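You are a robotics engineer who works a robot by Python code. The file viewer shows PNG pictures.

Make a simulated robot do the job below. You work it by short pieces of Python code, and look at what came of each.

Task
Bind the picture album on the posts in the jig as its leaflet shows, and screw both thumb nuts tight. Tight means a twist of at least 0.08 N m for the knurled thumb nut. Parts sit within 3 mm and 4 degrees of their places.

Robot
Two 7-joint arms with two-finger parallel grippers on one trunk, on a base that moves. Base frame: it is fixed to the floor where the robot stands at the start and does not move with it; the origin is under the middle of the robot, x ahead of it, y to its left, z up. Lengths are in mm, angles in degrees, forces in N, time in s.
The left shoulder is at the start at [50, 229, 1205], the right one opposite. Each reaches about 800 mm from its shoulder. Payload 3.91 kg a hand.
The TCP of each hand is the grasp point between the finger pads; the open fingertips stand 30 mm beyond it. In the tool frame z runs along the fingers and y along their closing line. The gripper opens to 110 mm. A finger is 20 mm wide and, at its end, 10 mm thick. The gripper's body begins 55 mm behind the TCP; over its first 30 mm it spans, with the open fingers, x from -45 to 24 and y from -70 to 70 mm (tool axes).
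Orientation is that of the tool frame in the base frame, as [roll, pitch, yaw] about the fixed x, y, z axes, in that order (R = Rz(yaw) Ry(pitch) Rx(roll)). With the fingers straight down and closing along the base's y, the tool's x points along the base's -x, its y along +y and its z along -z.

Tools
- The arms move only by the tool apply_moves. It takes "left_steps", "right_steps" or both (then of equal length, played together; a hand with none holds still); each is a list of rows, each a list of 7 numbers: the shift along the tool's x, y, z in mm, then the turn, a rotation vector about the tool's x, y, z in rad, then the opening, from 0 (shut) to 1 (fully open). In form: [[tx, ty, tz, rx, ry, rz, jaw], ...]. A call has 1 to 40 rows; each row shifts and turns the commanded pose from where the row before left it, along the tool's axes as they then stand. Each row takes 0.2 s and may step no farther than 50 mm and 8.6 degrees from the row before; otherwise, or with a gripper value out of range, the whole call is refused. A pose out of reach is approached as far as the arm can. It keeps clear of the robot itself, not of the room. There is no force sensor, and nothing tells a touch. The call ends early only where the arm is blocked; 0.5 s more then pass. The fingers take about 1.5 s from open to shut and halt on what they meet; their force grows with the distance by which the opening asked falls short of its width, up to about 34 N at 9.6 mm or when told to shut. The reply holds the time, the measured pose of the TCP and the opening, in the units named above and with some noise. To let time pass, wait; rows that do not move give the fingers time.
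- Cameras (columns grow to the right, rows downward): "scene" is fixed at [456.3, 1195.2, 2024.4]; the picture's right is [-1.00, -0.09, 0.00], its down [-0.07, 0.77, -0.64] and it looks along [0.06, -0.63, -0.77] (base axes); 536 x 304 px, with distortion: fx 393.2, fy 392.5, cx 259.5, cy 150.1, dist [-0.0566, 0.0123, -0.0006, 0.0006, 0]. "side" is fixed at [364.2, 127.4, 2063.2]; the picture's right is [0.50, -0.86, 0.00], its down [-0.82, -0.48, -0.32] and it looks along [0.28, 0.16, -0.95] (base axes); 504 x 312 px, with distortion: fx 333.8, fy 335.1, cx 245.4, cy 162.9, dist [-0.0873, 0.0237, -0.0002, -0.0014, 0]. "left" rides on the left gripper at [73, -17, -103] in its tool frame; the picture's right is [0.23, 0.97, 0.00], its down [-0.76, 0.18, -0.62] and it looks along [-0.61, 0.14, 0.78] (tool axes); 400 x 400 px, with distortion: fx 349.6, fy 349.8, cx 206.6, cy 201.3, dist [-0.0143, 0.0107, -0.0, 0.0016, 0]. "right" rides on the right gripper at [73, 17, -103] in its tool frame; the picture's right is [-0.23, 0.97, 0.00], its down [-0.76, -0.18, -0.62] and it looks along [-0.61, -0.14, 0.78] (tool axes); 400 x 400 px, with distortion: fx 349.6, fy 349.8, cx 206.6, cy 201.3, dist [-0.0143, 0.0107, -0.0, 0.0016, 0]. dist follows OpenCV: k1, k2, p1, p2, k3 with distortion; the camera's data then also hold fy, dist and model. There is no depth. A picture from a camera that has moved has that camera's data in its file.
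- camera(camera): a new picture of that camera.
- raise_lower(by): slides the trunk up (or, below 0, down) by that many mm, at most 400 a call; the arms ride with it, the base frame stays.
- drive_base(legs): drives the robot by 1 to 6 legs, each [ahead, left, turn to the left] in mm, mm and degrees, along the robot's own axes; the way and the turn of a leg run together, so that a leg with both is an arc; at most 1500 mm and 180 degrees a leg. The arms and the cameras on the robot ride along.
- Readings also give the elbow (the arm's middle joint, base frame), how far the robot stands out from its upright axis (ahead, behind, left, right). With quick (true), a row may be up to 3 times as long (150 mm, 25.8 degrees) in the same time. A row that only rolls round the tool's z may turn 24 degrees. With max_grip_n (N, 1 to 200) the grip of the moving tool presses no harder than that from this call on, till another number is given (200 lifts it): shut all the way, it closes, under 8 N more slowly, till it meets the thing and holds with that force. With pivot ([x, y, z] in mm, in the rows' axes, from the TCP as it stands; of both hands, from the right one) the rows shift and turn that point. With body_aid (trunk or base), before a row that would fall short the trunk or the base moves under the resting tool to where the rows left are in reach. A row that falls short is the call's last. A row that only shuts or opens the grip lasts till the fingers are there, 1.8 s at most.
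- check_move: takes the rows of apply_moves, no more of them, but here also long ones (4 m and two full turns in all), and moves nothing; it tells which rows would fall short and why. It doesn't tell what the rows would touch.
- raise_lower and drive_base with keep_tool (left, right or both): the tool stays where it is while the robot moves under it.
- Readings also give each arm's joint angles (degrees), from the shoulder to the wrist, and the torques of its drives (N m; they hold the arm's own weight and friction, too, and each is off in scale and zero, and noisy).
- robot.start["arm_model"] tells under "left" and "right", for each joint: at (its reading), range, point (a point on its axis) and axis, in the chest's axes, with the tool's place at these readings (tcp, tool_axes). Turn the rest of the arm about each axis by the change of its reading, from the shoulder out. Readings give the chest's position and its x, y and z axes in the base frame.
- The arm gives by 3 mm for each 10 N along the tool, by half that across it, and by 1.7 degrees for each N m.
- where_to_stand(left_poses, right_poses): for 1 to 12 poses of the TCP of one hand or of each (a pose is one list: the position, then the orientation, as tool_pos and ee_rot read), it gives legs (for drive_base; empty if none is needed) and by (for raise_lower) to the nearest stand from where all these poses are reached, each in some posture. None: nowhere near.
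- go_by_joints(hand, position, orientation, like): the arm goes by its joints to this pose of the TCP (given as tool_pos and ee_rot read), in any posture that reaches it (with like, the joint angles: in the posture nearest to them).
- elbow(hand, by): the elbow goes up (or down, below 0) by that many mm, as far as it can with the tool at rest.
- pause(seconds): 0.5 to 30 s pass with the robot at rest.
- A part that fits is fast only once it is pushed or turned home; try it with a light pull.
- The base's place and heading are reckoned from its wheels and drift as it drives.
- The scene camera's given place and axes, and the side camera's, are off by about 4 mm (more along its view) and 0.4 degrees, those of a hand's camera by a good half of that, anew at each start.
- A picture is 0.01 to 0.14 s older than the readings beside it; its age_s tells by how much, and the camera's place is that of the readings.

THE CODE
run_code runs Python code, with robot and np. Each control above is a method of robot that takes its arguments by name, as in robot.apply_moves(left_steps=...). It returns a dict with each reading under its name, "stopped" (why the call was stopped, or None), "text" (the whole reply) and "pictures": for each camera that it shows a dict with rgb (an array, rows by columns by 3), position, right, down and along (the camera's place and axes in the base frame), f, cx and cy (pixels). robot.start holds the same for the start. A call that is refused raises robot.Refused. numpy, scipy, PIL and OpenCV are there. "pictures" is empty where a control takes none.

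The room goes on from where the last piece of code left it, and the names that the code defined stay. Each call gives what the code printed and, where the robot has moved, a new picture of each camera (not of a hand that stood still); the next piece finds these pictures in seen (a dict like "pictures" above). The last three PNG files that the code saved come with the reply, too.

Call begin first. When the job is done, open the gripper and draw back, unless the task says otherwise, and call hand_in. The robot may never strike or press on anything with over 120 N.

Request:
begin()

```text
The code runs in /workdir/runs/start0.
time: 0.0
left_tool_pos: [269.7, 413.5, 1102.6]
left_ee_rot: [-180.0, 0.0, -180.0]
left_gripper_width: 110.0
left_joint angles: [40.8, 114.3, -33.2, 128.7, 110.5, -86.4, 23.3]
left_joint torques: [3.68, 4.82, 6.65, -1.55, 0.04, -0.01, -0.02]
left_elbow: [-10.9, 517.7, 1304.4]
right_tool_pos: [352.1, 20.8, 1122.6]
right_ee_rot: [-180.0, -0.1, -180.0]
right_gripper_width: 110.0
right_joint angles: [86.3, 8.1, -66.3, 104.2, -87.8, 113.4, -84.3]
right_joint torques: [13.47, -0.7, 6.17, -0.25, -0.02, -0.01, 0.07]
right_elbow: [358.2, -254.6, 1196.5]
trunk travel left (down, up): [-425.0, 78.0]
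robot x, y, heading: [0.7, -1.8, -0.1]
stands out: [411.0, 295.0, 585.0, 315.0]
chest position: [0.4, 0.9, 1204.8]
chest axes: [[1.0, 0.0, 0.0], [0.0, 1.0, 0.0], [0.0, 0.0, 1.0]]
at 0 s; pictures: scene, right, left, side
```

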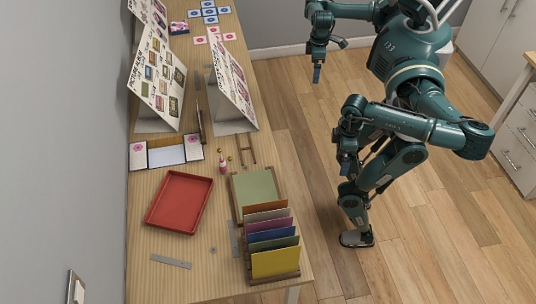

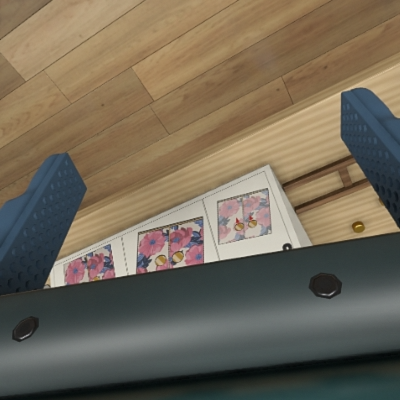

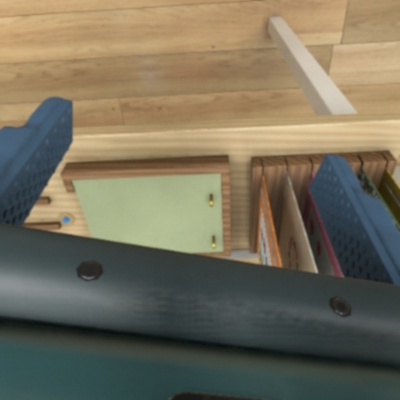

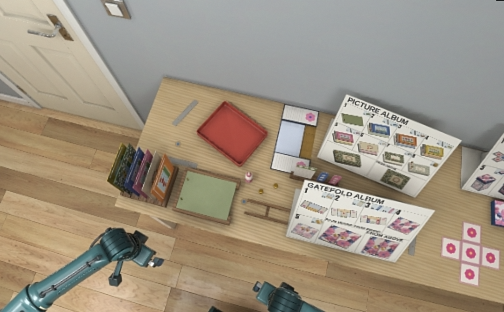

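```python
import numpy as np, cv2
from PIL import Image
s=robot.start
for k,v in s.items():
    if k=='pictures':
        for c,p in v.items():
            print(c,{kk:(vv if kk!='rgb' else vv.shape) for kk,vv in p.items()})
    else: print(k,v)
def save(rgb,name,sc=3,box=None):
    im=Image.fromarray(np.asarray(rgb).astype(np.uint8))
    if box: im=im.crop(box)
    im=im.resize((int(im.width*sc),int(im.height*sc)),Image.BICUBIC); im.save(name)
save(s['pictures']['scene']['rgb'],'a.png',5,(110,0,330,304))
save(s['pictures']['side']['rgb'],'b.png',4,(90,60,504,312))
```

```text
stopped None
text time: 0.0
left_tool_pos: [269.7, 413.5, 1102.6]
left_ee_rot: [-180.0, 0.0, -180.0]
left_gripper_width: 110.0
left_joint angles: [40.8, 114.3, -33.2, 128.7, 110.5, -86.4, 23.3]
left_joint torques: [3.68, 4.82, 6.65, -1.55, 0.04, -0.01, -0.02]
left_elbow: [-10.9, 517.7, 1304.4]
right_tool_pos: [352.1, 20.8, 1122.6]
right_ee_rot: [-180.0, -0.1, -180.0]
right_gripper_width: 110.0
right_joint angles: [86.3, 8.1, -66.3, 104.2, -87.8, 113.4, -84.3]
right_joint torques: [13.47, -0.7, 6.17, -0.25, -0.02, -0.01, 0.07]
right_elbow: [358.2, -254.6, 1196.5]
trunk travel left (down, up): [-425.0, 78.0]
robot x, y, heading: [0.7, -1.8, -0.1]
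stands out: [411.0, 295.0, 585.0, 315.0]
chest position: [0.4, 0.9, 1204.8]
chest axes: [[1.0, 0.0, 0.0], [0.0, 1.0, 0.0], [0.0, 0.0, 1.0]]
time 0.0
left_tool_pos [269.7, 413.5, 1102.6]
left_ee_rot [-180.0, 0.0, -180.0]
left_gripper_width 110.0
left_joint angles [40.8, 114.3, -33.2, 128.7, 110.5, -86.4, 23.3]
left_joint torques [3.68, 4.82, 6.65, -1.55, 0.04, -0.01, -0.02]
left_elbow [-10.9, 517.7, 1304.4]
right_tool_pos [352.1, 20.8, 1122.6]
right_ee_rot [-180.0, -0.1, -180.0]
right_gripper_width 110.0
right_joint angles [86.3, 8.1, -66.3, 104.2, -87.8, 113.4, -84.3]
right_joint torques [13.47, -0.7, 6.17, -0.25, -0.02, -0.01, 0.07]
right_elbow [358.2, -254.6, 1196.5]
trunk travel left (down, up) [-425.0, 78.0]
robot x, y, heading [0.7, -1.8, -0.1]
stands out [411.0, 295.0, 585.0, 315.0]
chest position [0.4, 0.9, 1204.8]
chest axes [[1.0, 0.0, 0.0], [0.0, 1.0, 0.0], [0.0, 0.0, 1.0]]
scene {'position': array([ 456.3, 1195.2, 2024.4]), 'right': array([-0.996 , -0.0892,  0.    ]), 'down': array([-0.0688,  0.7682, -0.6365]), 'along': array([ 0.0568, -0.634 , -0.7713]), 'f': 393.2, 'cx': 259.5, 'cy': 150.1, 'fy': 392.5, 'dist': array([-0.0566,  0.0123, -0.0006,  0.0006,  0.    ]), 'model': 'radial', 'age_s': 0.034, 'rgb': (304, 536, 3)}
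right {'position': array([ 278.9,   38.4, 1225.8]), 'right': array([0.2271, 0.9739, 0.0011]), 'down': array([ 0.7605, -0.1781,  0.6245]), 'along': array([ 0.6084, -0.141 , -0.7811]), 'f': 349.6, 'cx': 206.6, 'cy': 201.3, 'fy': 349.8, 'dist': array([-0.0143,  0.0107, -0.    ,  0.0016,  0.    ]), 'model': 'radial', 'age_s': 0.052, 'rgb': (400, 400, 3)}
left {'position': array([ 196.2,  397.3, 1206.4]), 'right': array([-2.287e-01,  9.735e-01,  2.000e-04]), 'down': array([0.7616, 0.1788, 0.6229]), 'along': array([ 0.6064,  0.1426, -0.7822]), 'f': 349.6, 'cx': 206.6, 'cy': 201.3, 'fy': 349.8, 'dist': array([-0.0143,  0.0107, -0.    ,  0.0016,  0.    ]), 'model': 'radial', 'age_s': 0.035, 'rgb': (400, 400, 3)}
side {'position': array([ 364.2,  127.4, 2063.2]), 'right': array([ 0.5019, -0.865 ,  0.    ]), 'down': array([-0.8197, -0.4756, -0.3193]), 'along': array([ 0.2762,  0.1603, -0.9476]), 'f': 333.8, 'cx': 245.4, 'cy': 162.9, 'fy': 335.1, 'dist': array([-0.0873,  0.0237, -0.0002, -0.0014,  0.    ]), 'model': 'radial', 'age_s': 0.025, 'rgb': (312, 504, 3)}
arm_model {'left': {'at': [40.84, 114.26, -33.19, 128.67, 110.46, -86.45, 23.27], 'range': [[-66.0, 170.0], [-23.0, 147.0], [-147.0, 147.0], [2.0, 144.0], [-164.0, 164.0], [-115.0, 115.0], [-172.0, 172.0]], 'point': [[50.0, 164.6, 0.0], [50.0, 229.0, 0.0], [25.0, 313.8, 28.9], [-14.1, 516.1, 99.7], [81.7, 495.3, 100.8], [268.8, 415.0, 88.2], [268.8, 414.9, 33.2]], 'axis': [[0.0, -1.0, 0.0], [0.7565, 0.0, 0.654], [0.2686, -0.9117, -0.3108], [0.0848, 0.3438, -0.9352], [-0.917, 0.3941, 0.0617], [-0.3948, -0.9188, 0.0002], [-0.0001, 0.0003, 1.0]], 'slides': [False, False, False, False, False, False, False], 'tcp': [268.8, 414.9, -101.8], 'tool_axes': [[-1.0, -0.0003, -0.0001], [-0.0003, 1.0, -0.0003], [0.0001, -0.0003, -1.0]]},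 'right': {'at': [86.32, 8.13, -66.29, 104.17, -87.84, 113.36, -84.26], 'range': [[-66.0, 170.0], [-23.0, 147.0], [-147.0, 147.0], [2.0, 144.0], [-164.0, 164.0], [-115.0, 115.0], [-172.0, 172.0]], 'point': [[50.0, -164.6, 0.0], [50.0, -229.0, 0.0], [141.9, -242.1, -5.9], [359.4, -254.7, -11.9], [370.5, -165.3, 26.9], [351.8, 21.0, 107.8], [351.8, 21.0, 52.8]], 'axis': [[0.0, -1.0, 0.0], [-0.0643, 0.0, -0.9979], [0.9879, -0.1413, -0.0636], [0.0021, -0.398, 0.9174], [-0.0916, 0.9134, 0.3965], [-0.995, -0.0998, 0.0], [0.0, 0.0001, -1.0]], 'slides': [False, False, False, False, False, False, False], 'tcp': [351.8, 21.1, -82.2], 'tool_axes': [[-1.0, 0.0002, 0.0], [0.0002, 1.0, 0.0001], [0.0, 0.0001, -1.0]]}}
at 0 s; pictures: a.png, b.png
```

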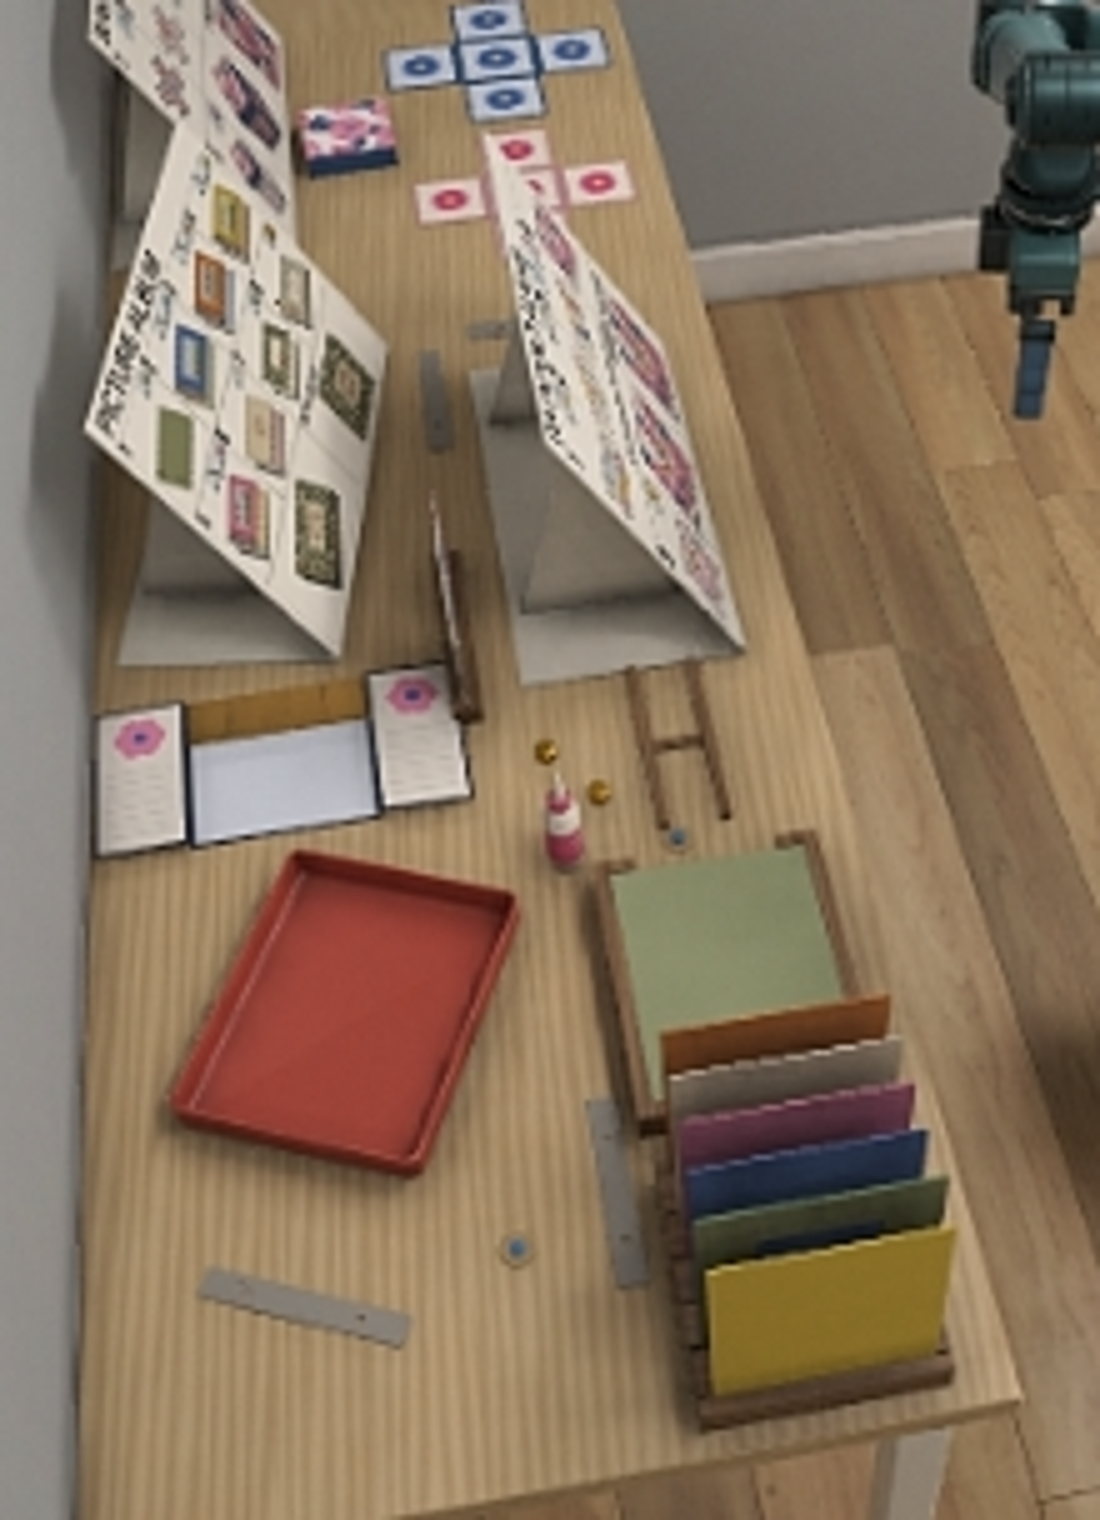

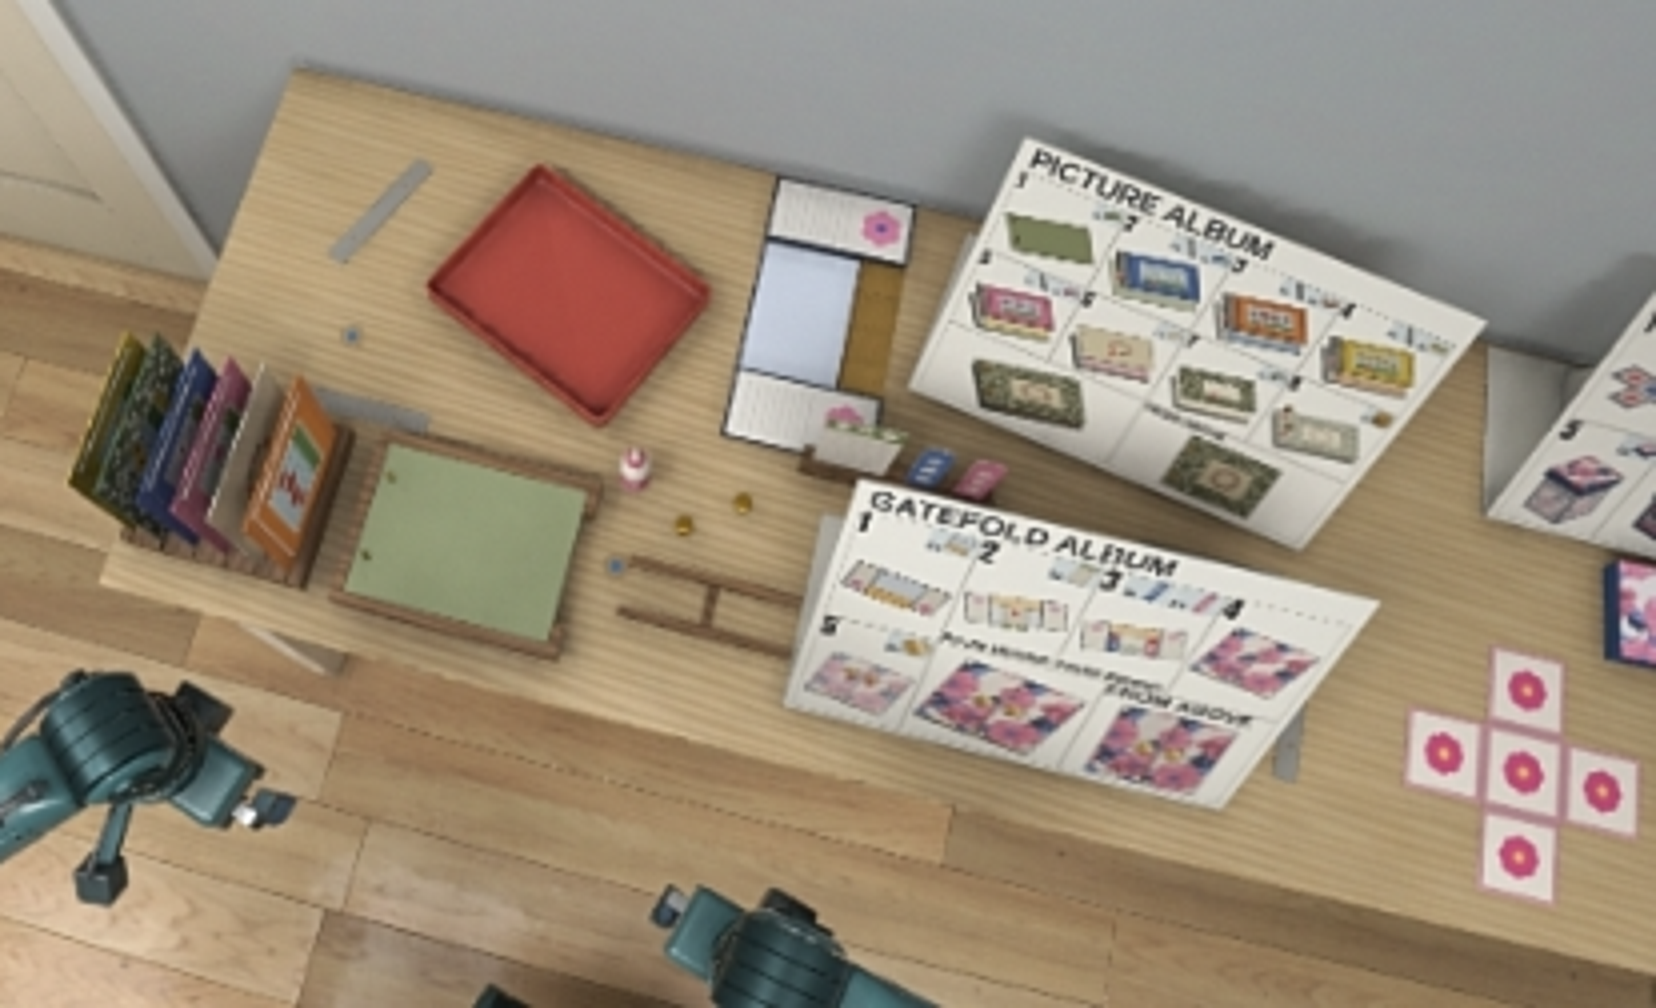

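```python
from scipy.spatial.transform import Rotation as Rot
np.set_printoptions(precision=1,suppress=True,linewidth=150)
def K(p): return np.array([[p['f'],0,p['cx']],[0,p.get('fy',p['f']),p['cy']],[0,0,1.]])
def Rc(p): return np.array([p['right'],p['down'],p['along']],float).T
def ray(p,uv):
    n=cv2.undistortPoints(np.array([[uv]],float),K(p),np.array(p['dist'],float))[0,0]
    d=Rc(p)@np.array([n[0],n[1],1.]); return np.array(p['position'],float),d/np.linalg.norm(d)
def proj(p,X):
    X=np.atleast_2d(np.array(X,float)); c=(X-p['position'])@Rc(p)
    return cv2.projectPoints(c,np.zeros(3),np.zeros(3),K(p),np.array(p['dist'],float))[0][:,0]
def onz(p,uv,z):
    o,d=ray(p,uv); return o+d*(z-o[2])/d[2]
def onplane(p,uv,P,n):
    o,d=ray(p,uv); return o+d*((np.array(P)-o)@n)/(d@n)
def tri(obs):
    A=np.zeros((3,3));b=np.zeros(3)
    rs=[ray(p,uv) for p,uv in obs]
    for o,d in rs:
        M=np.eye(3)-np.outer(d,d);A+=M;b+=M@o
    X=np.linalg.solve(A,b)
    return X,np.array([np.linalg.norm(np.cross(X-o,d)) for o,d in rs])
P0=s['pictures']
sc=lambda x,y:(P0['scene'],(110+x/5-.4,y/5-.4))
sd=lambda x,y:(P0['side'],(90+x/4-.375,60+y/4-.375))
for n,a,b in [('nut1',(546,752),(743,503)),('nut2',(599,792),(684,525)),('blue',(678,838),(616,566)),('blue2',(516,1248),(351,335)),
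 ('leafTL',(85,433),(1028,137)),('leafBL',(341,658),(910,388)),('leafBR',(388,347),(1301,549)),('leafTR',(180,118),(1486,321)),
 ('gateTL',(545,443),(859,480)),('gateBL',(745,650),(785,705)),('gateTR',(490,160),(1380,602)),('tablecorner',(1022,1400),(100,583)),
 ('green far right',(612,877),(586,491)),('green near right',(806,848),(548,640)),('orange far top',(662,1032),(298,376)),('orange near top',(889,995),(243,535)),
 ('yellow far top',(706,1270),(130,335)),('yellow near top',(954,1227),(70,484)),('bottle tip',(557,775),(637,452))]:
    print(n,*tri([sc(*a),sd(*b)]))
```

```text
nut1 [713.4 193.9 789.2] [0.8 0.8]
nut2 [664.3 233.2 791.6] [0.9 0.9]
blue [596.5 270.7 787.9] [0.9 0.9]
blue2 [666.9 627.8 789.3] [1.1 1.1]
leafTL [1058.3  120.2 1043. ] [1.9 1.9]
leafBL [905.3 103.7 786.1] [1.3 1.3]
leafBR [ 953.7 -316.   781.7] [1.4 1.4]
leafTR [1102.  -297.9 1045.5] [1. 1.]
gateTL [ 705.7  109.6 1048.3] [0.1 0.1]
gateBL [561.8  65.4 787.2] [0.4 0.4]
gateTR [ 832.6 -309.8 1011.2] [7.8 7.8]
tablecorner [325.5 700.9 782.3] [2. 2.]
green far right [640.3 330.3 812.4] [1.6 1.6]
green near right [497.  288.1 810.5] [3.2 3.2]
orange far top [566.3 568.8 986.9] [0. 0.]
orange near top [428.1 529.3 986.2] [0.7 0.7]
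yellow far top [523.5 721.  984.4] [0. 0.]
yellow near top [386.5 683.1 986.7] [1.8 1.8]
bottle tip [680.4 296.1 888.8] [0. 0.]
at 0 s; pictures: none, as the robot has not moved
```

```python
import time
ST={'r':s}
def upd(r):
    if r and 'left_tool_pos' in r: ST['r']=r
    if r.get('stopped'): print('STOPPED:',r['stopped'])
    return r
def eul(R): return Rot.from_matrix(R).as_euler('xyz',degrees=True)
def mat(e): return Rot.from_euler('xyz',e,degrees=True).as_matrix()
def pose(h):
    r=ST['r']; return np.array(r[h+'_tool_pos'],float),mat(r[h+'_ee_rot'])
def Rz(a): return Rot.from_euler('z',a,degrees=True).as_matrix()
def Ry(a): return Rot.from_euler('y',a,degrees=True).as_matrix()
def Rx(a): return Rot.from_euler('x',a,degrees=True).as_matrix()
def unit(v): v=np.array(v,float); return v/np.linalg.norm(v)
def Rzx(z,x):
    z=unit(z); x=np.array(x,float); x=unit(x-(x@z)*z); return np.array([x,np.cross(z,x),z]).T
def rows(p0,R0,p1,R1,jaw,step=30,astep=6,nmin=1):
    rv=Rot.from_matrix(R0.T@R1).as_rotvec()
    n=int(max(nmin,np.ceil(np.linalg.norm(p1-p0)/step),np.ceil(np.degrees(np.linalg.norm(rv))/astep)))
    out=[];R=R0.copy()
    for i in range(n):
        out.append([float(v) for v in (*(R.T@((p1-p0)/n)),*(rv/n),jaw)])
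        R=R@Rot.from_rotvec(rv/n).as_matrix()
    return out
JAW={'left':1.,'right':1.}
def show(h):
    r=ST['r']; print(h,'pos',r[h+'_tool_pos'],'rot',r[h+'_ee_rot'],'w',r[h+'_gripper_width'],'q',r[h+'_joint angles'],'elb',r[h+'_elbow'],'t',r['time'])
def chk(h,p,R):
    p0,R0=pose(h); rv=Rot.from_matrix(R0.T@R).as_rotvec()
    r=robot.check_move(**{h+'_steps':rows(p0,R0,np.array(p,float),R,JAW[h],45,8)}); print(r['text'])
CAM={'left':(np.array([73,-17,-103.]),np.array([[0.23,0.97,0],[-0.76,0.18,-0.62],[-0.61,0.14,0.78]]).T),
     'right':(np.array([73,17,-103.]),np.array([[-0.23,0.97,0],[-0.76,-0.18,-0.62],[-0.61,-0.14,0.78]]).T)}
for h in CAM:
    p,R=pose(h); print(R.T@(P0[h]['position']-p)); print(np.round(R.T@Rc(P0[h]),4).tolist())
    u,_,vt=np.linalg.svd(R.T@Rc(P0[h])); CAM[h]=(CAM[h][0],u@vt)
def lookpose(h,C,T,up,vc=115):
    # tool pose so that the camera is at C and T appears at (206,vc)
    d=unit(np.array(T,float)-C); r=unit(np.cross(d,up)); dn=np.cross(d,r)
    Rcam=np.array([r,dn,d]).T@Rx(-np.degrees(np.arctan((201-vc)/350)))
    R=Rcam@CAM[h][1].T
    return np.array(C,float)-R@CAM[h][0],R
p,R=lookpose('right',np.array([760,-120,1230.]),[1005,-98,914],[0,0,1])
print(p,eul(R),R)
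chk('right',p,R)
print(robot.where_to_stand(right_poses=[[*p,*eul(R)]])['text'])
for uv in [(100,583),(900,790),(1656,975)]: print(onz(*sd(*uv),785))
```

```text
[  73.5  -16.2 -103.8]
[[0.2287, -0.7616, -0.6064], [0.9735, 0.1788, 0.1426], [-0.0002, -0.6229, 0.7822]]
[  73.4   17.6 -103.1]
[[-0.2271, -0.7594, -0.6098], [0.9739, -0.1781, -0.141], [-0.0015, -0.6258, 0.78]]
[ 817.2 -114.7 1116.3] [156.2 -60.1  32.2] [[ 0.4  0.2  0.9]
 [ 0.3 -1.   0.1]
 [ 0.9  0.2 -0.5]]
every row is in reach
legs: [[150.0, 0.0, 0.0]]
by: 0.0
[327.6 699.5 785. ]
[546.9 -65.3 785. ]
[ 744.4 -770.5  785. ]
at 0 s; pictures: scene, side
```

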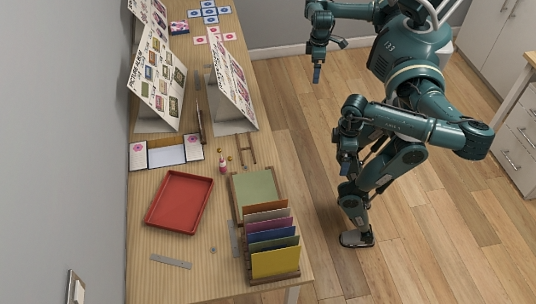

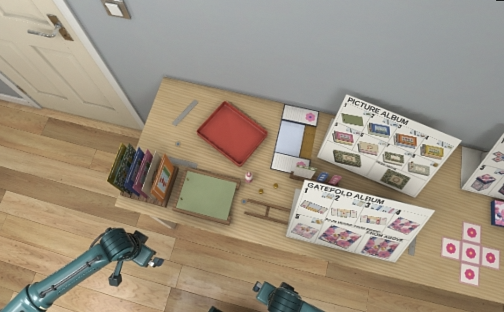

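```python
def play(h,rs,**kw):
    for i in range(0,len(rs),40):
        r=upd(robot.apply_moves(**{h+'_steps':rs[i:i+40]},**kw))
        if r.get('stopped'): break
    return r
def goto(h,p,R=None,jaw=None,step=30,astep=6,**kw):
    p0,R0=pose(h)
    if R is None: R=R0
    if jaw is not None: JAW[h]=jaw
    r=play(h,rows(p0,R0,np.array(p,float),R,JAW[h],step,astep),**kw)
    p1,R1=pose(h)
    print(h,'at',p1,'err',p1-p,'ang',round(np.degrees(Rot.from_matrix(R.T@R1).magnitude()),2),'w',r[h+'_gripper_width'])
    return r
def pic(c): return robot.camera(camera=c)['pictures'][c]
p,R=lookpose('right',np.array([760,-120,1230.]),[1005,-98,914],[0,0,1])
r=goto('right',[520,-115,1200],R)
show('right')
if not r['stopped']:
    r=goto('right',p+[0,0,10],R); show('right')
    L1=pic('right'); save(L1['rgb'],'a.png',4,(0,0,400,280))
```

```text
right at [ 520.6 -114.3 1201.2] err [0.6 0.7 1.2] ang 0.28 w 110.0
right pos [520.6, -114.3, 1201.2] rot [155.9, -60.3, 32.4] w 110.0 q [77.4, 35.8, -58.7, 122.5, -147.4, 93.0, 49.7] elb [308.2, -393.5, 1157.4] t 6.1
right at [ 815.1 -115.4 1126.4] err [-2.1 -0.7  0.1] ang 0.17 w 110.0
right pos [815.1, -115.4, 1126.4] rot [156.1, -59.9, 32.3] w 110.0 q [85.6, 0.8, -62.2, 23.4, -139.5, 36.7, 11.8] elb [358.7, -219.2, 1187.1] t 8.8
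at 9 s; pictures: scene, right, side, a.png
```

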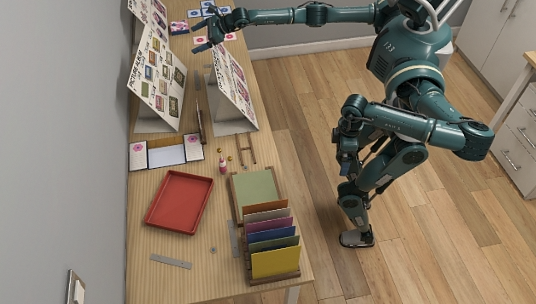

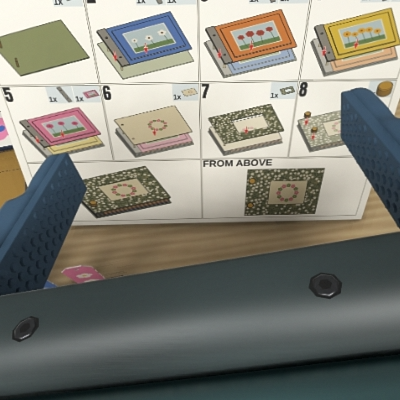

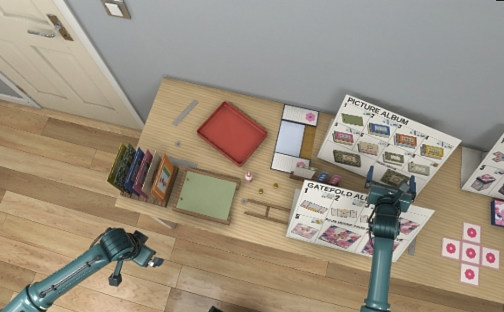

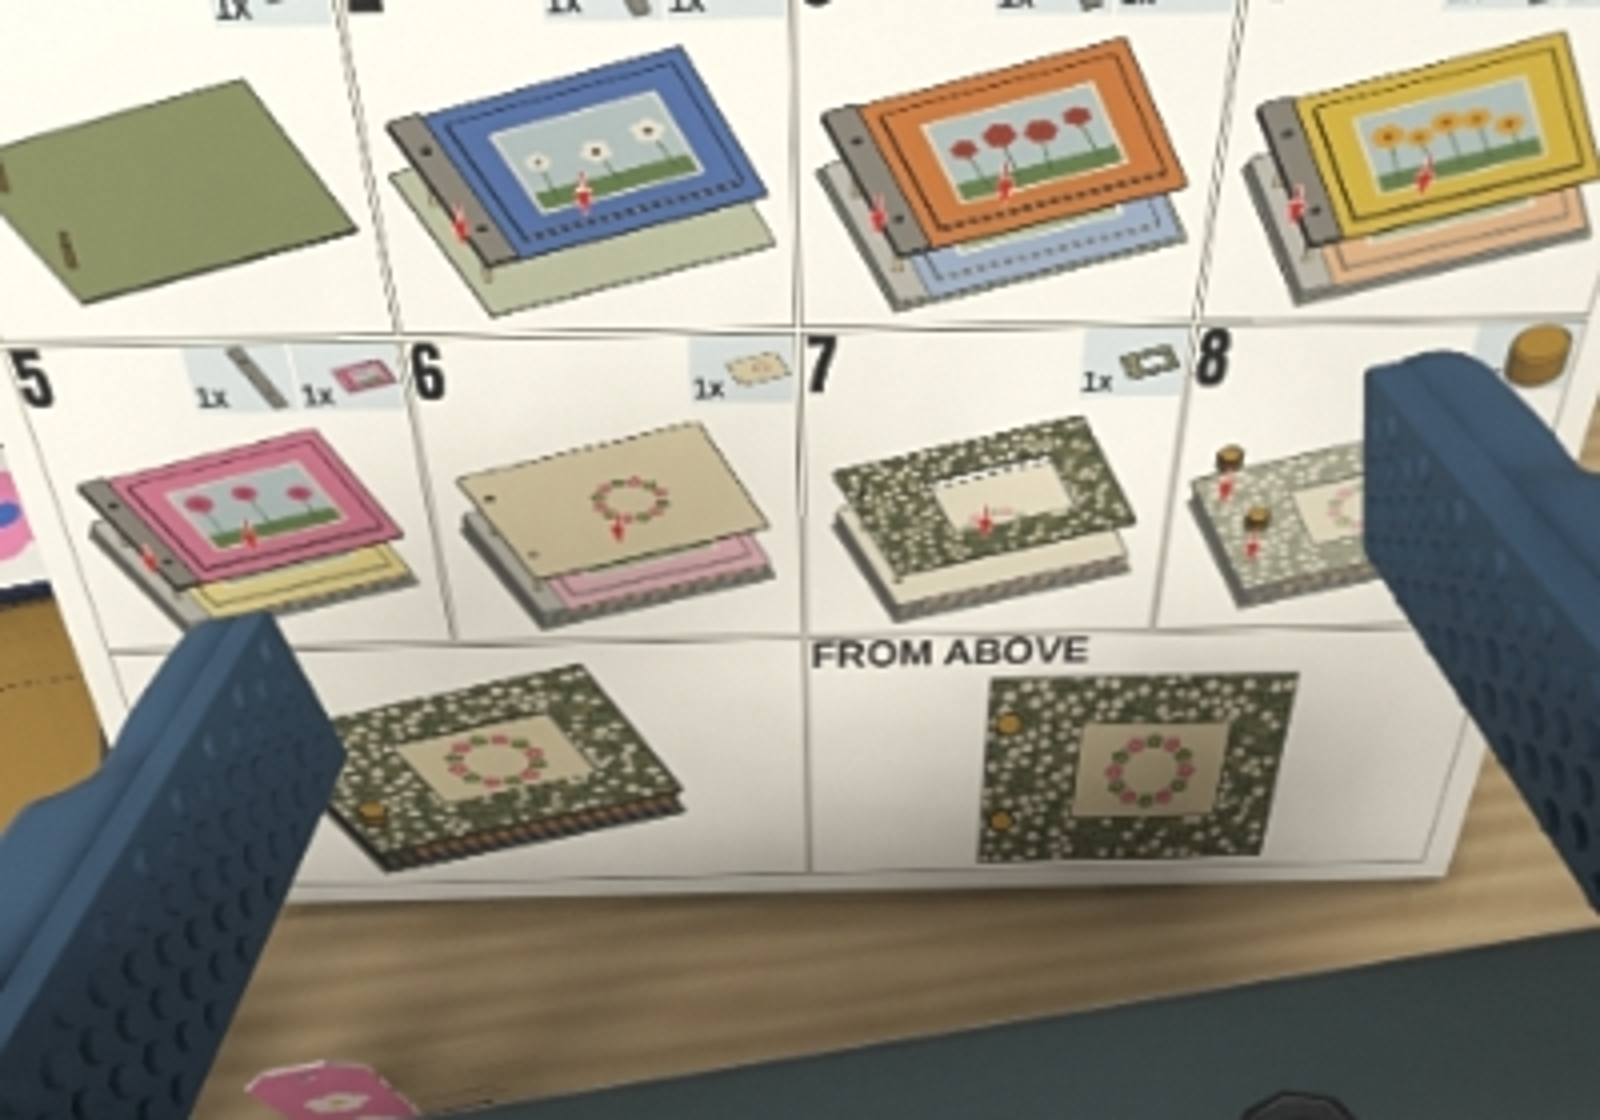

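```python
p,R=lookpose('right',np.array([765,-120,1215.]),[1055,-92,1000],[0,0,1])
print(p,eul(R))
r=goto('right',p,R); show('right')
L2=pic('right'); save(L2['rgb'],'a.png',4,(0,0,400,280))
```

```text
[ 850.6 -111.6 1121. ] [131.9 -72.6  55.1]
right at [ 829.9 -114.8 1122.3] err [-20.7  -3.2   1.3] ang 8.81 w 110.0
right pos [829.9, -114.8, 1122.3] rot [148.9, -66.1, 39.0] w 110.0 q [87.4, -7.5, -56.3, 4.1, -138.9, 20.7, 2.9] elb [355.8, -173.4, 1201.1] t 9.8
at 10 s; pictures: scene, right, side, a.png
```

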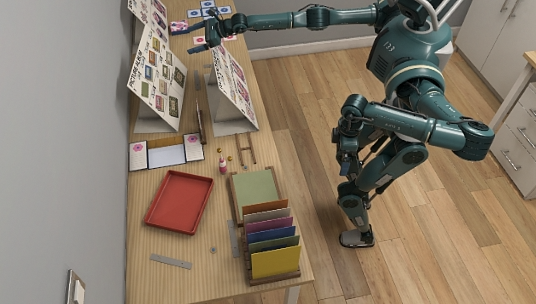

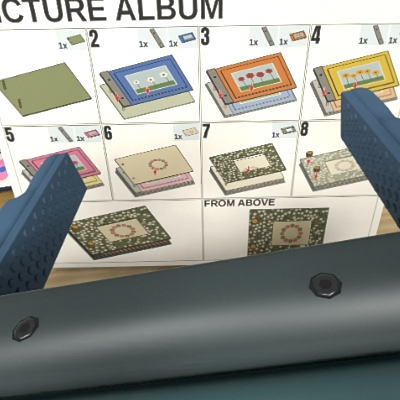

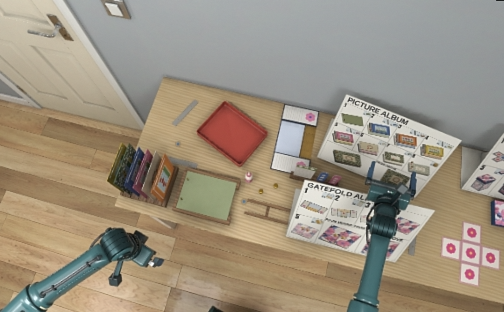

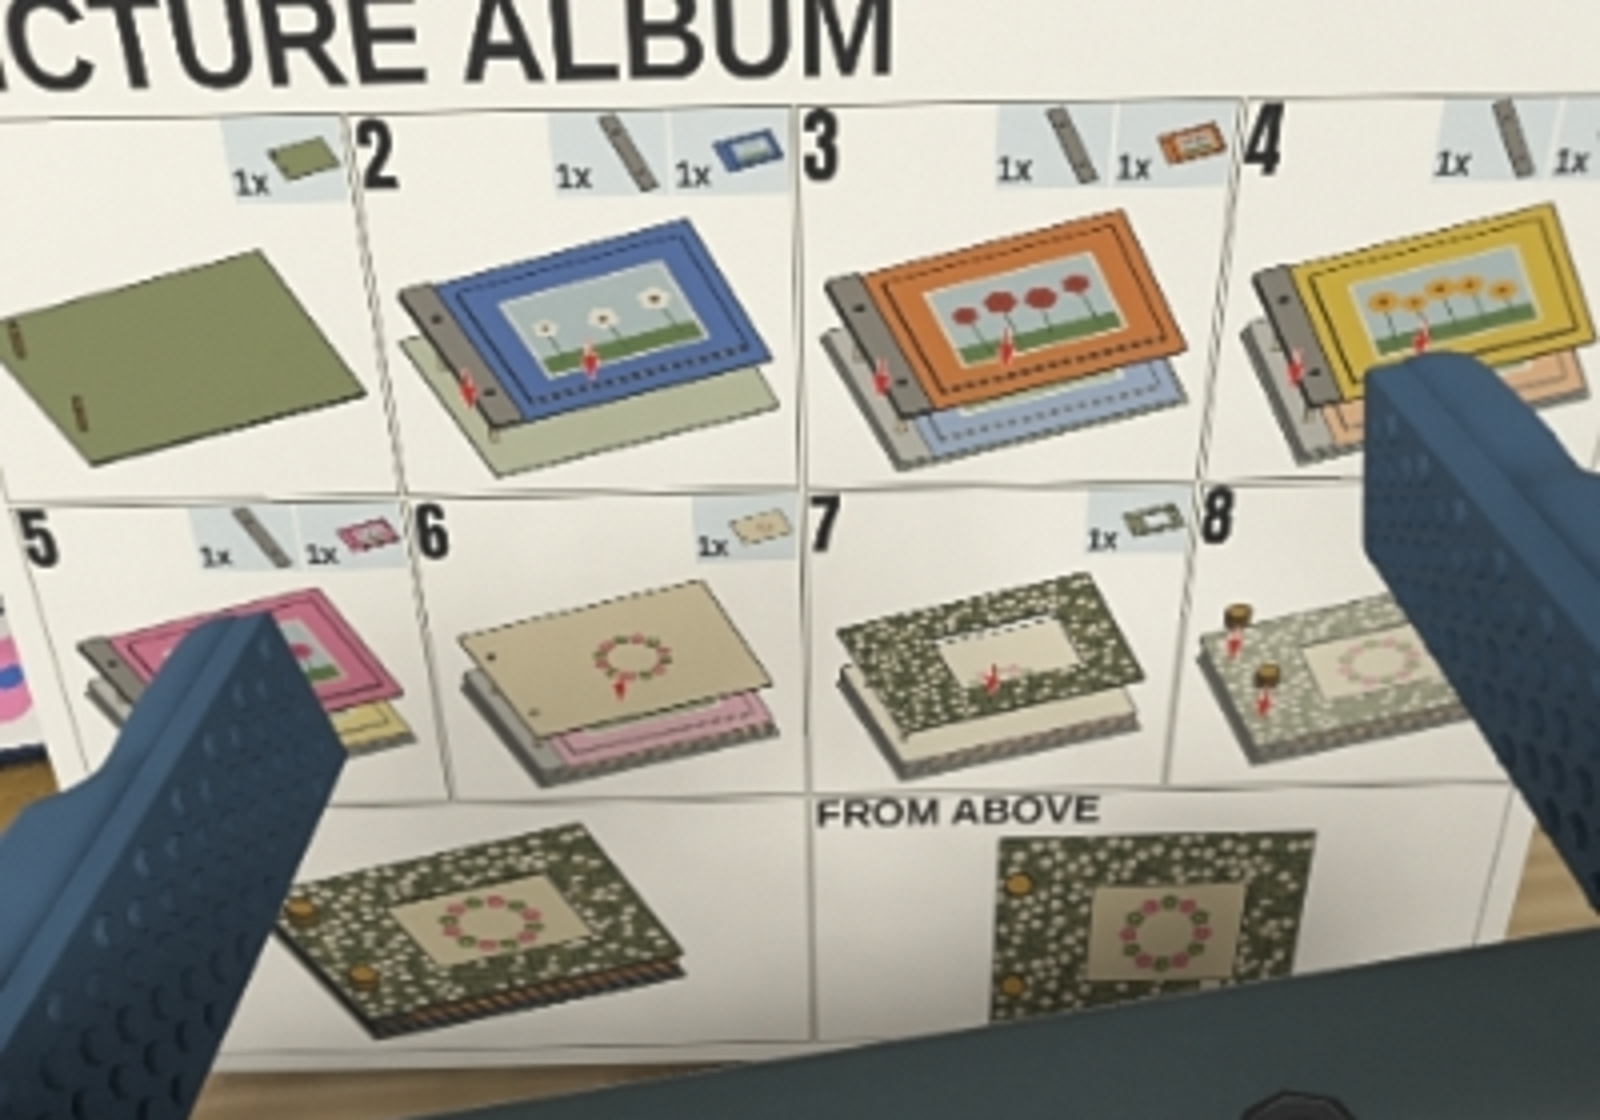

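```python
print('A',onz(*sc(600,1100),787),onz(*sc(632,1287),787))
print('B',onz(*sc(205,1282),787),onz(*sc(408,1332),787),onz(*sd(425,165),787),onz(*sd(338,258),787))
print('C',onz(*sc(432,350),787),onz(*sc(443,450),787))
print('D',onz(*sc(470,330),787),onz(*sc(505,330),787),onz(*sd(1286,780),787),onz(*sd(1293,715),787))
print('gate base',onz(*sc(525,683),787),onz(*sc(472,372),787),'gate BR',onz(*sd(1222,808),787))
print('card rack',onz(*sc(470,720),800),onz(*sc(452,550),800))
print('gateTR',onz(*sd(1380,602),1046))
save(L2['rgb'],'b.png',10,(90,20,210,125))
p,R=lookpose('right',np.array([800,-180,1260.]),[830,-200,785],[1,0.1,0])
print(p,eul(R),R); chk('right',p,R)
```

```text
A [625.  508.4 787. ] [584.3 647.7 787. ]
B [870.9 671.4 787. ] [727.6 693.  787. ] [872.6 669.8 787. ] [734.  689.5 787. ]
C [ 905.5 -307.7  787. ] [ 866.6 -163.2  787. ]
D [ 873.8 -341.8  787. ] [ 838.9 -344.7  787. ] [ 735.6 -384.6  787. ] [ 795.8 -367.7  787. ]
gate base [742.3 119.3 787. ] [ 860.  -277.7  787. ] gate BR [ 681.4 -339.7  787. ]
card rack [777.8 174.8 800. ] [829.3 -19.4 800. ]
gateTR [ 825.4 -297.3 1046. ]
[ 783.5 -187.6 1133.9] [170.1 -26.8  21.9] [[ 0.8  0.3  0.5]
 [ 0.3 -0.9  0. ]
 [ 0.5  0.2 -0.9]]
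right hand would fall short: row 2, 3, 4, 5, 6 (row 2: the arm is stretched; short by 6.0 mm and 3.0 degrees; no clear posture reaches the last pose from here; it does with the base 100.0 mm ahead and 0.0 to the left; with body_aid the robot looks for a place from which the rows are in reach)
at 10 s; pictures: scene, side, b.png
```

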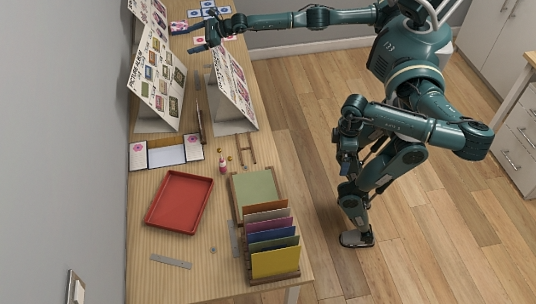

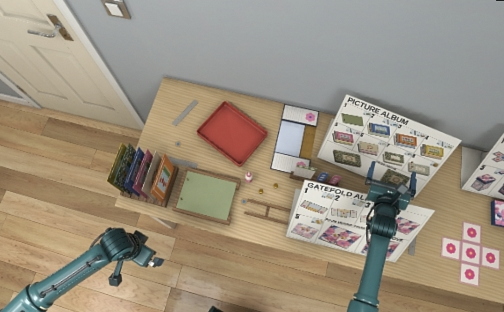

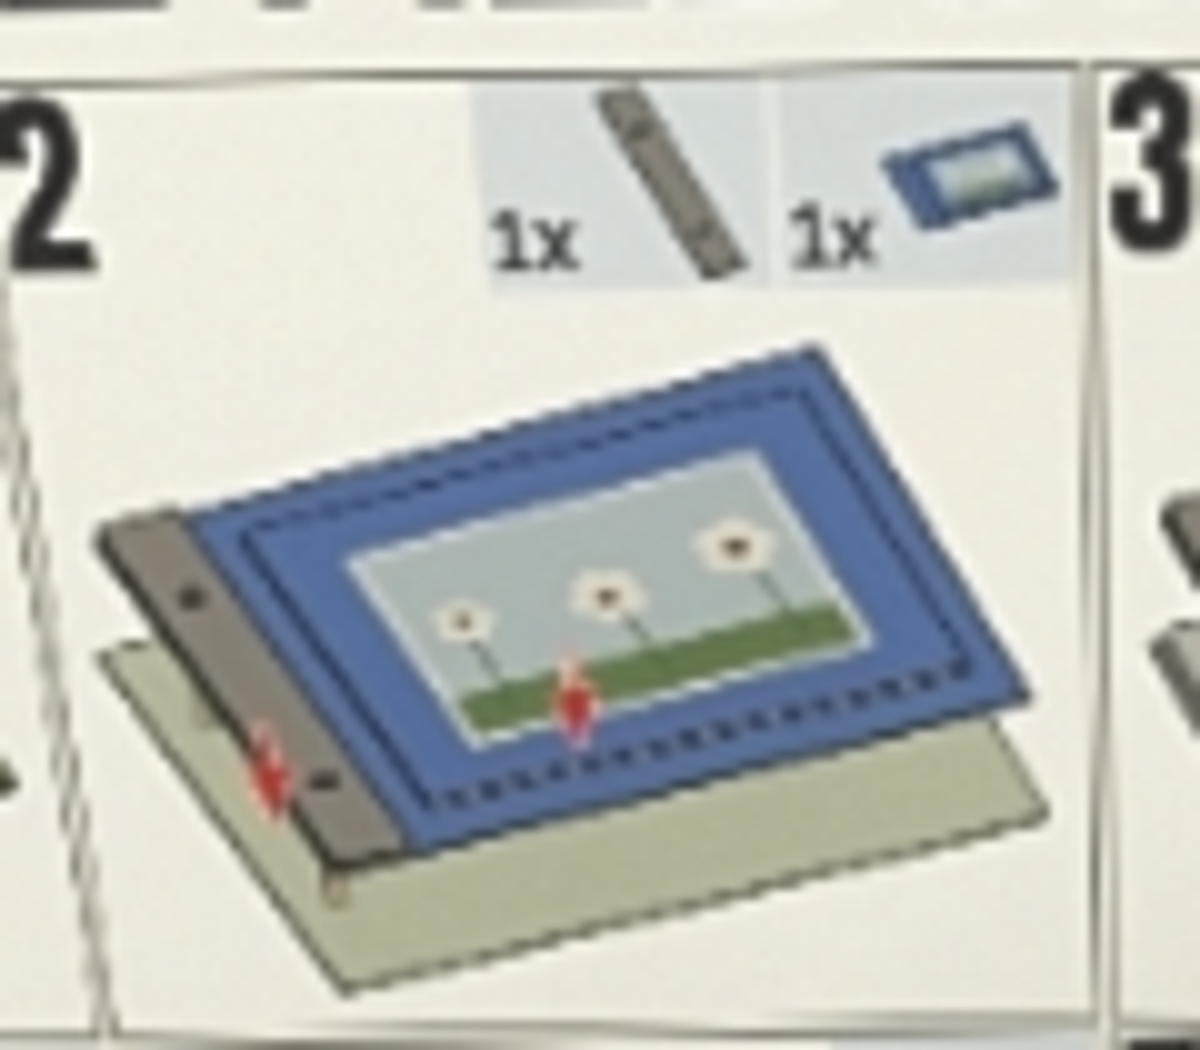

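```python
r=goto('right',[480,-200,1200])
Rd=mat([180,0,180])
p=np.array([560,390,1020.]); R=Rz(15.5)@Rd
chk('left',p,R)
r=goto('left',[450,390,1100],R)
r=goto('left',p,R); show('left')
J1=pic('left'); save(J1['rgb'],'a.png',4,(0,0,400,280))
```

```text
right at [ 480.1 -197.1 1202. ] err [0.1 2.9 2. ] ang 0.22 w 110.0
every row is in reach
left at [ 449.4  391.4 1100.5] err [-0.6  1.4  0.5] ang 0.14 w 110.0
left at [ 558.8  390.9 1019.2] err [-1.2  0.9 -0.8] ang 0.17 w 110.0
left pos [558.8, 390.9, 1019.2] rot [-179.9, 0.1, -164.4] w 110.0 q [75.2, 47.2, -61.4, 65.7, 73.4, -101.6, 29.9] elb [268.4, 443.5, 1154.8] t 16.9
at 17 s; pictures: scene, right, left, side, a.png
```

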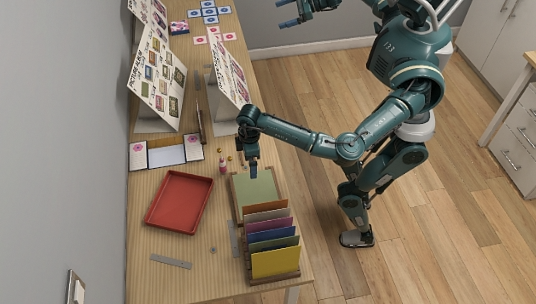

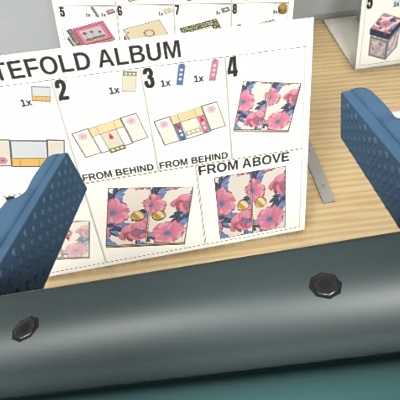

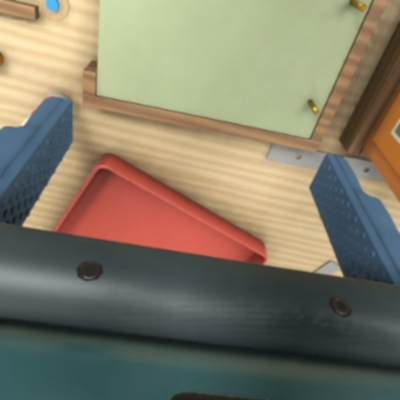

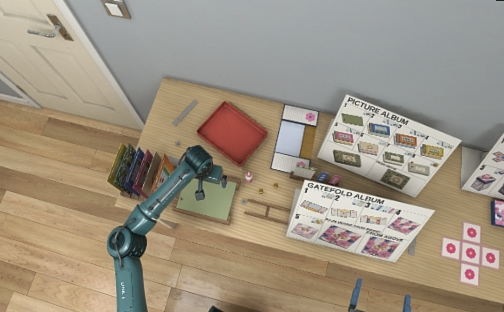

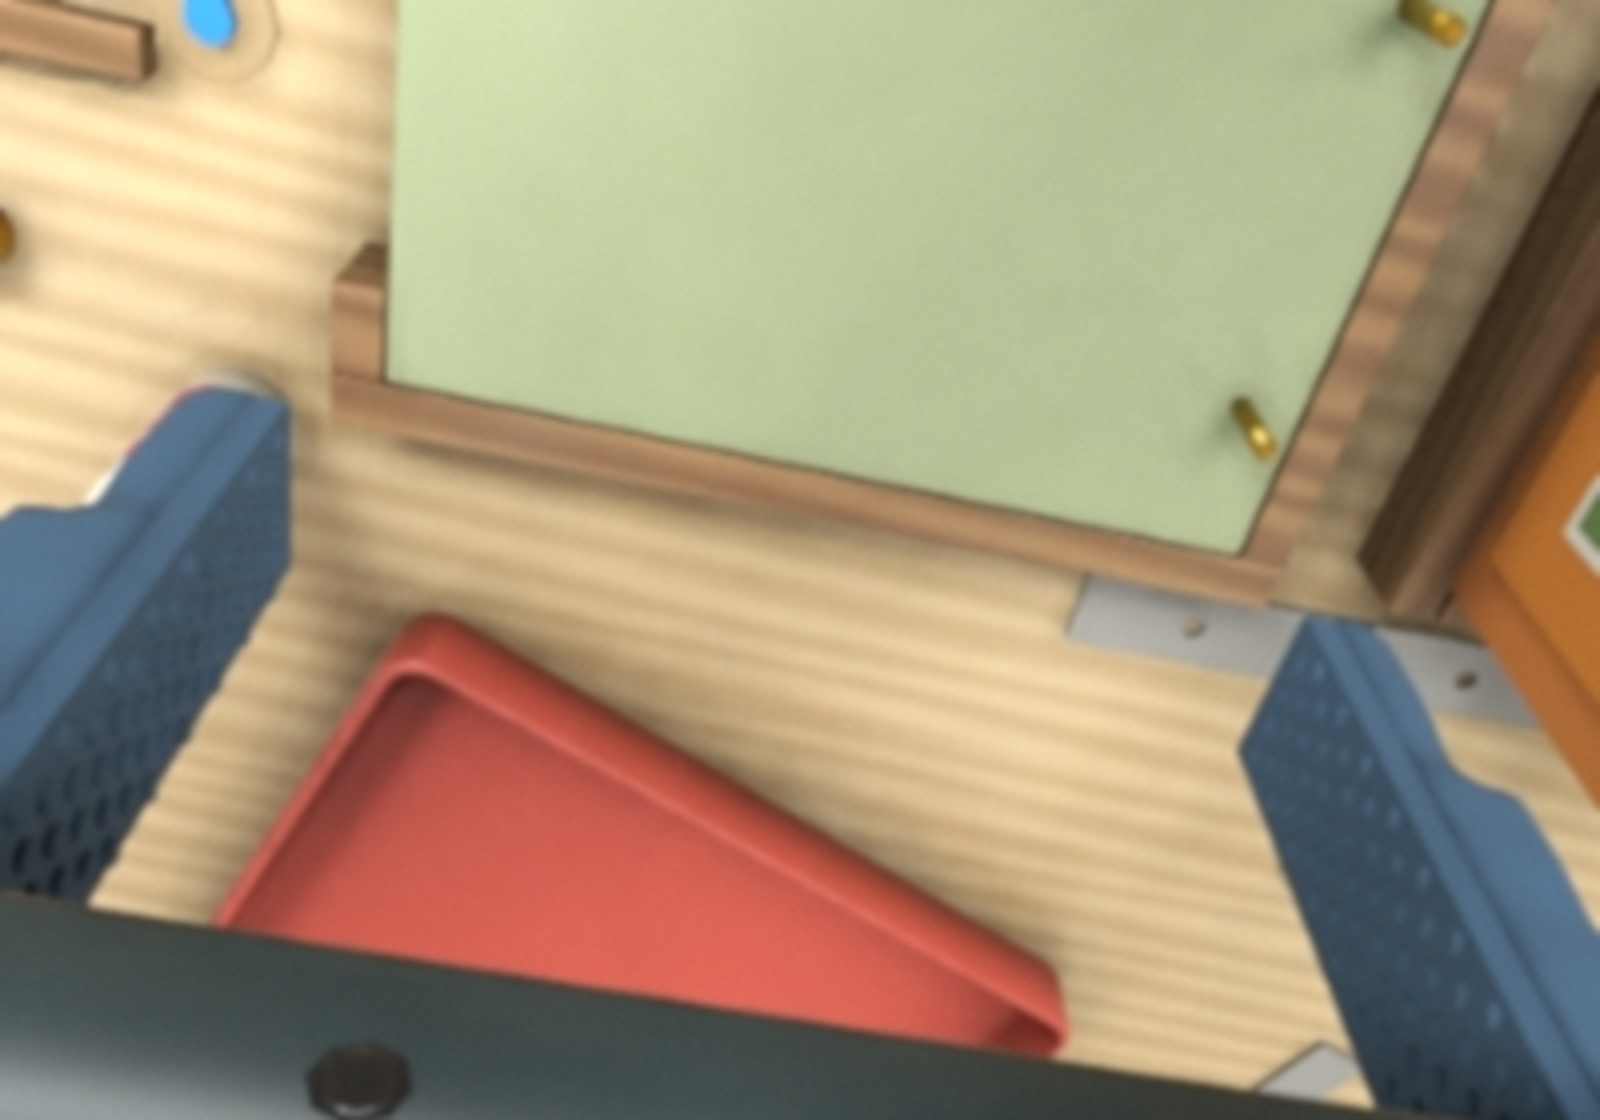

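```python
rs=[robot.camera(camera='left') for i in range(8)]
print(rs[0].keys()); print(rs[0]['text'])
for r in rs: print(r['pictures']['left']['position'],np.round(r['pictures']['left']['along'],4).tolist(), r.get('left_tool_pos'),r.get('left_ee_rot'),r.get('time'))
j=lambda x,y:(J1,(x/4-.375,y/4-.375))
save(P0['left']['rgb'],'a.png',5,(40,130,340,280))
```

```text
dict_keys(['stopped', 'text', 'taken', 'pictures'])
taken
[ 493.2  353.8 1120.3] [0.5467, 0.2981, -0.7825] None None None
[ 493.2  353.8 1120.3] [0.5467, 0.2981, -0.7825] None None None
[ 493.2  353.8 1120.3] [0.5467, 0.2981, -0.7825] None None None
[ 493.2  353.8 1120.3] [0.5467, 0.2981, -0.7825] None None None
[ 493.2  353.8 1120.3] [0.5467, 0.2981, -0.7825] None None None
[ 493.2  353.8 1120.3] [0.5467, 0.2981, -0.7825] None None None
[ 493.2  353.8 1120.3] [0.5467, 0.2981, -0.7825] None None None
[ 493.2  353.8 1120.3] [0.5467, 0.2981, -0.7825] None None None
at 17 s; pictures: a.png
```

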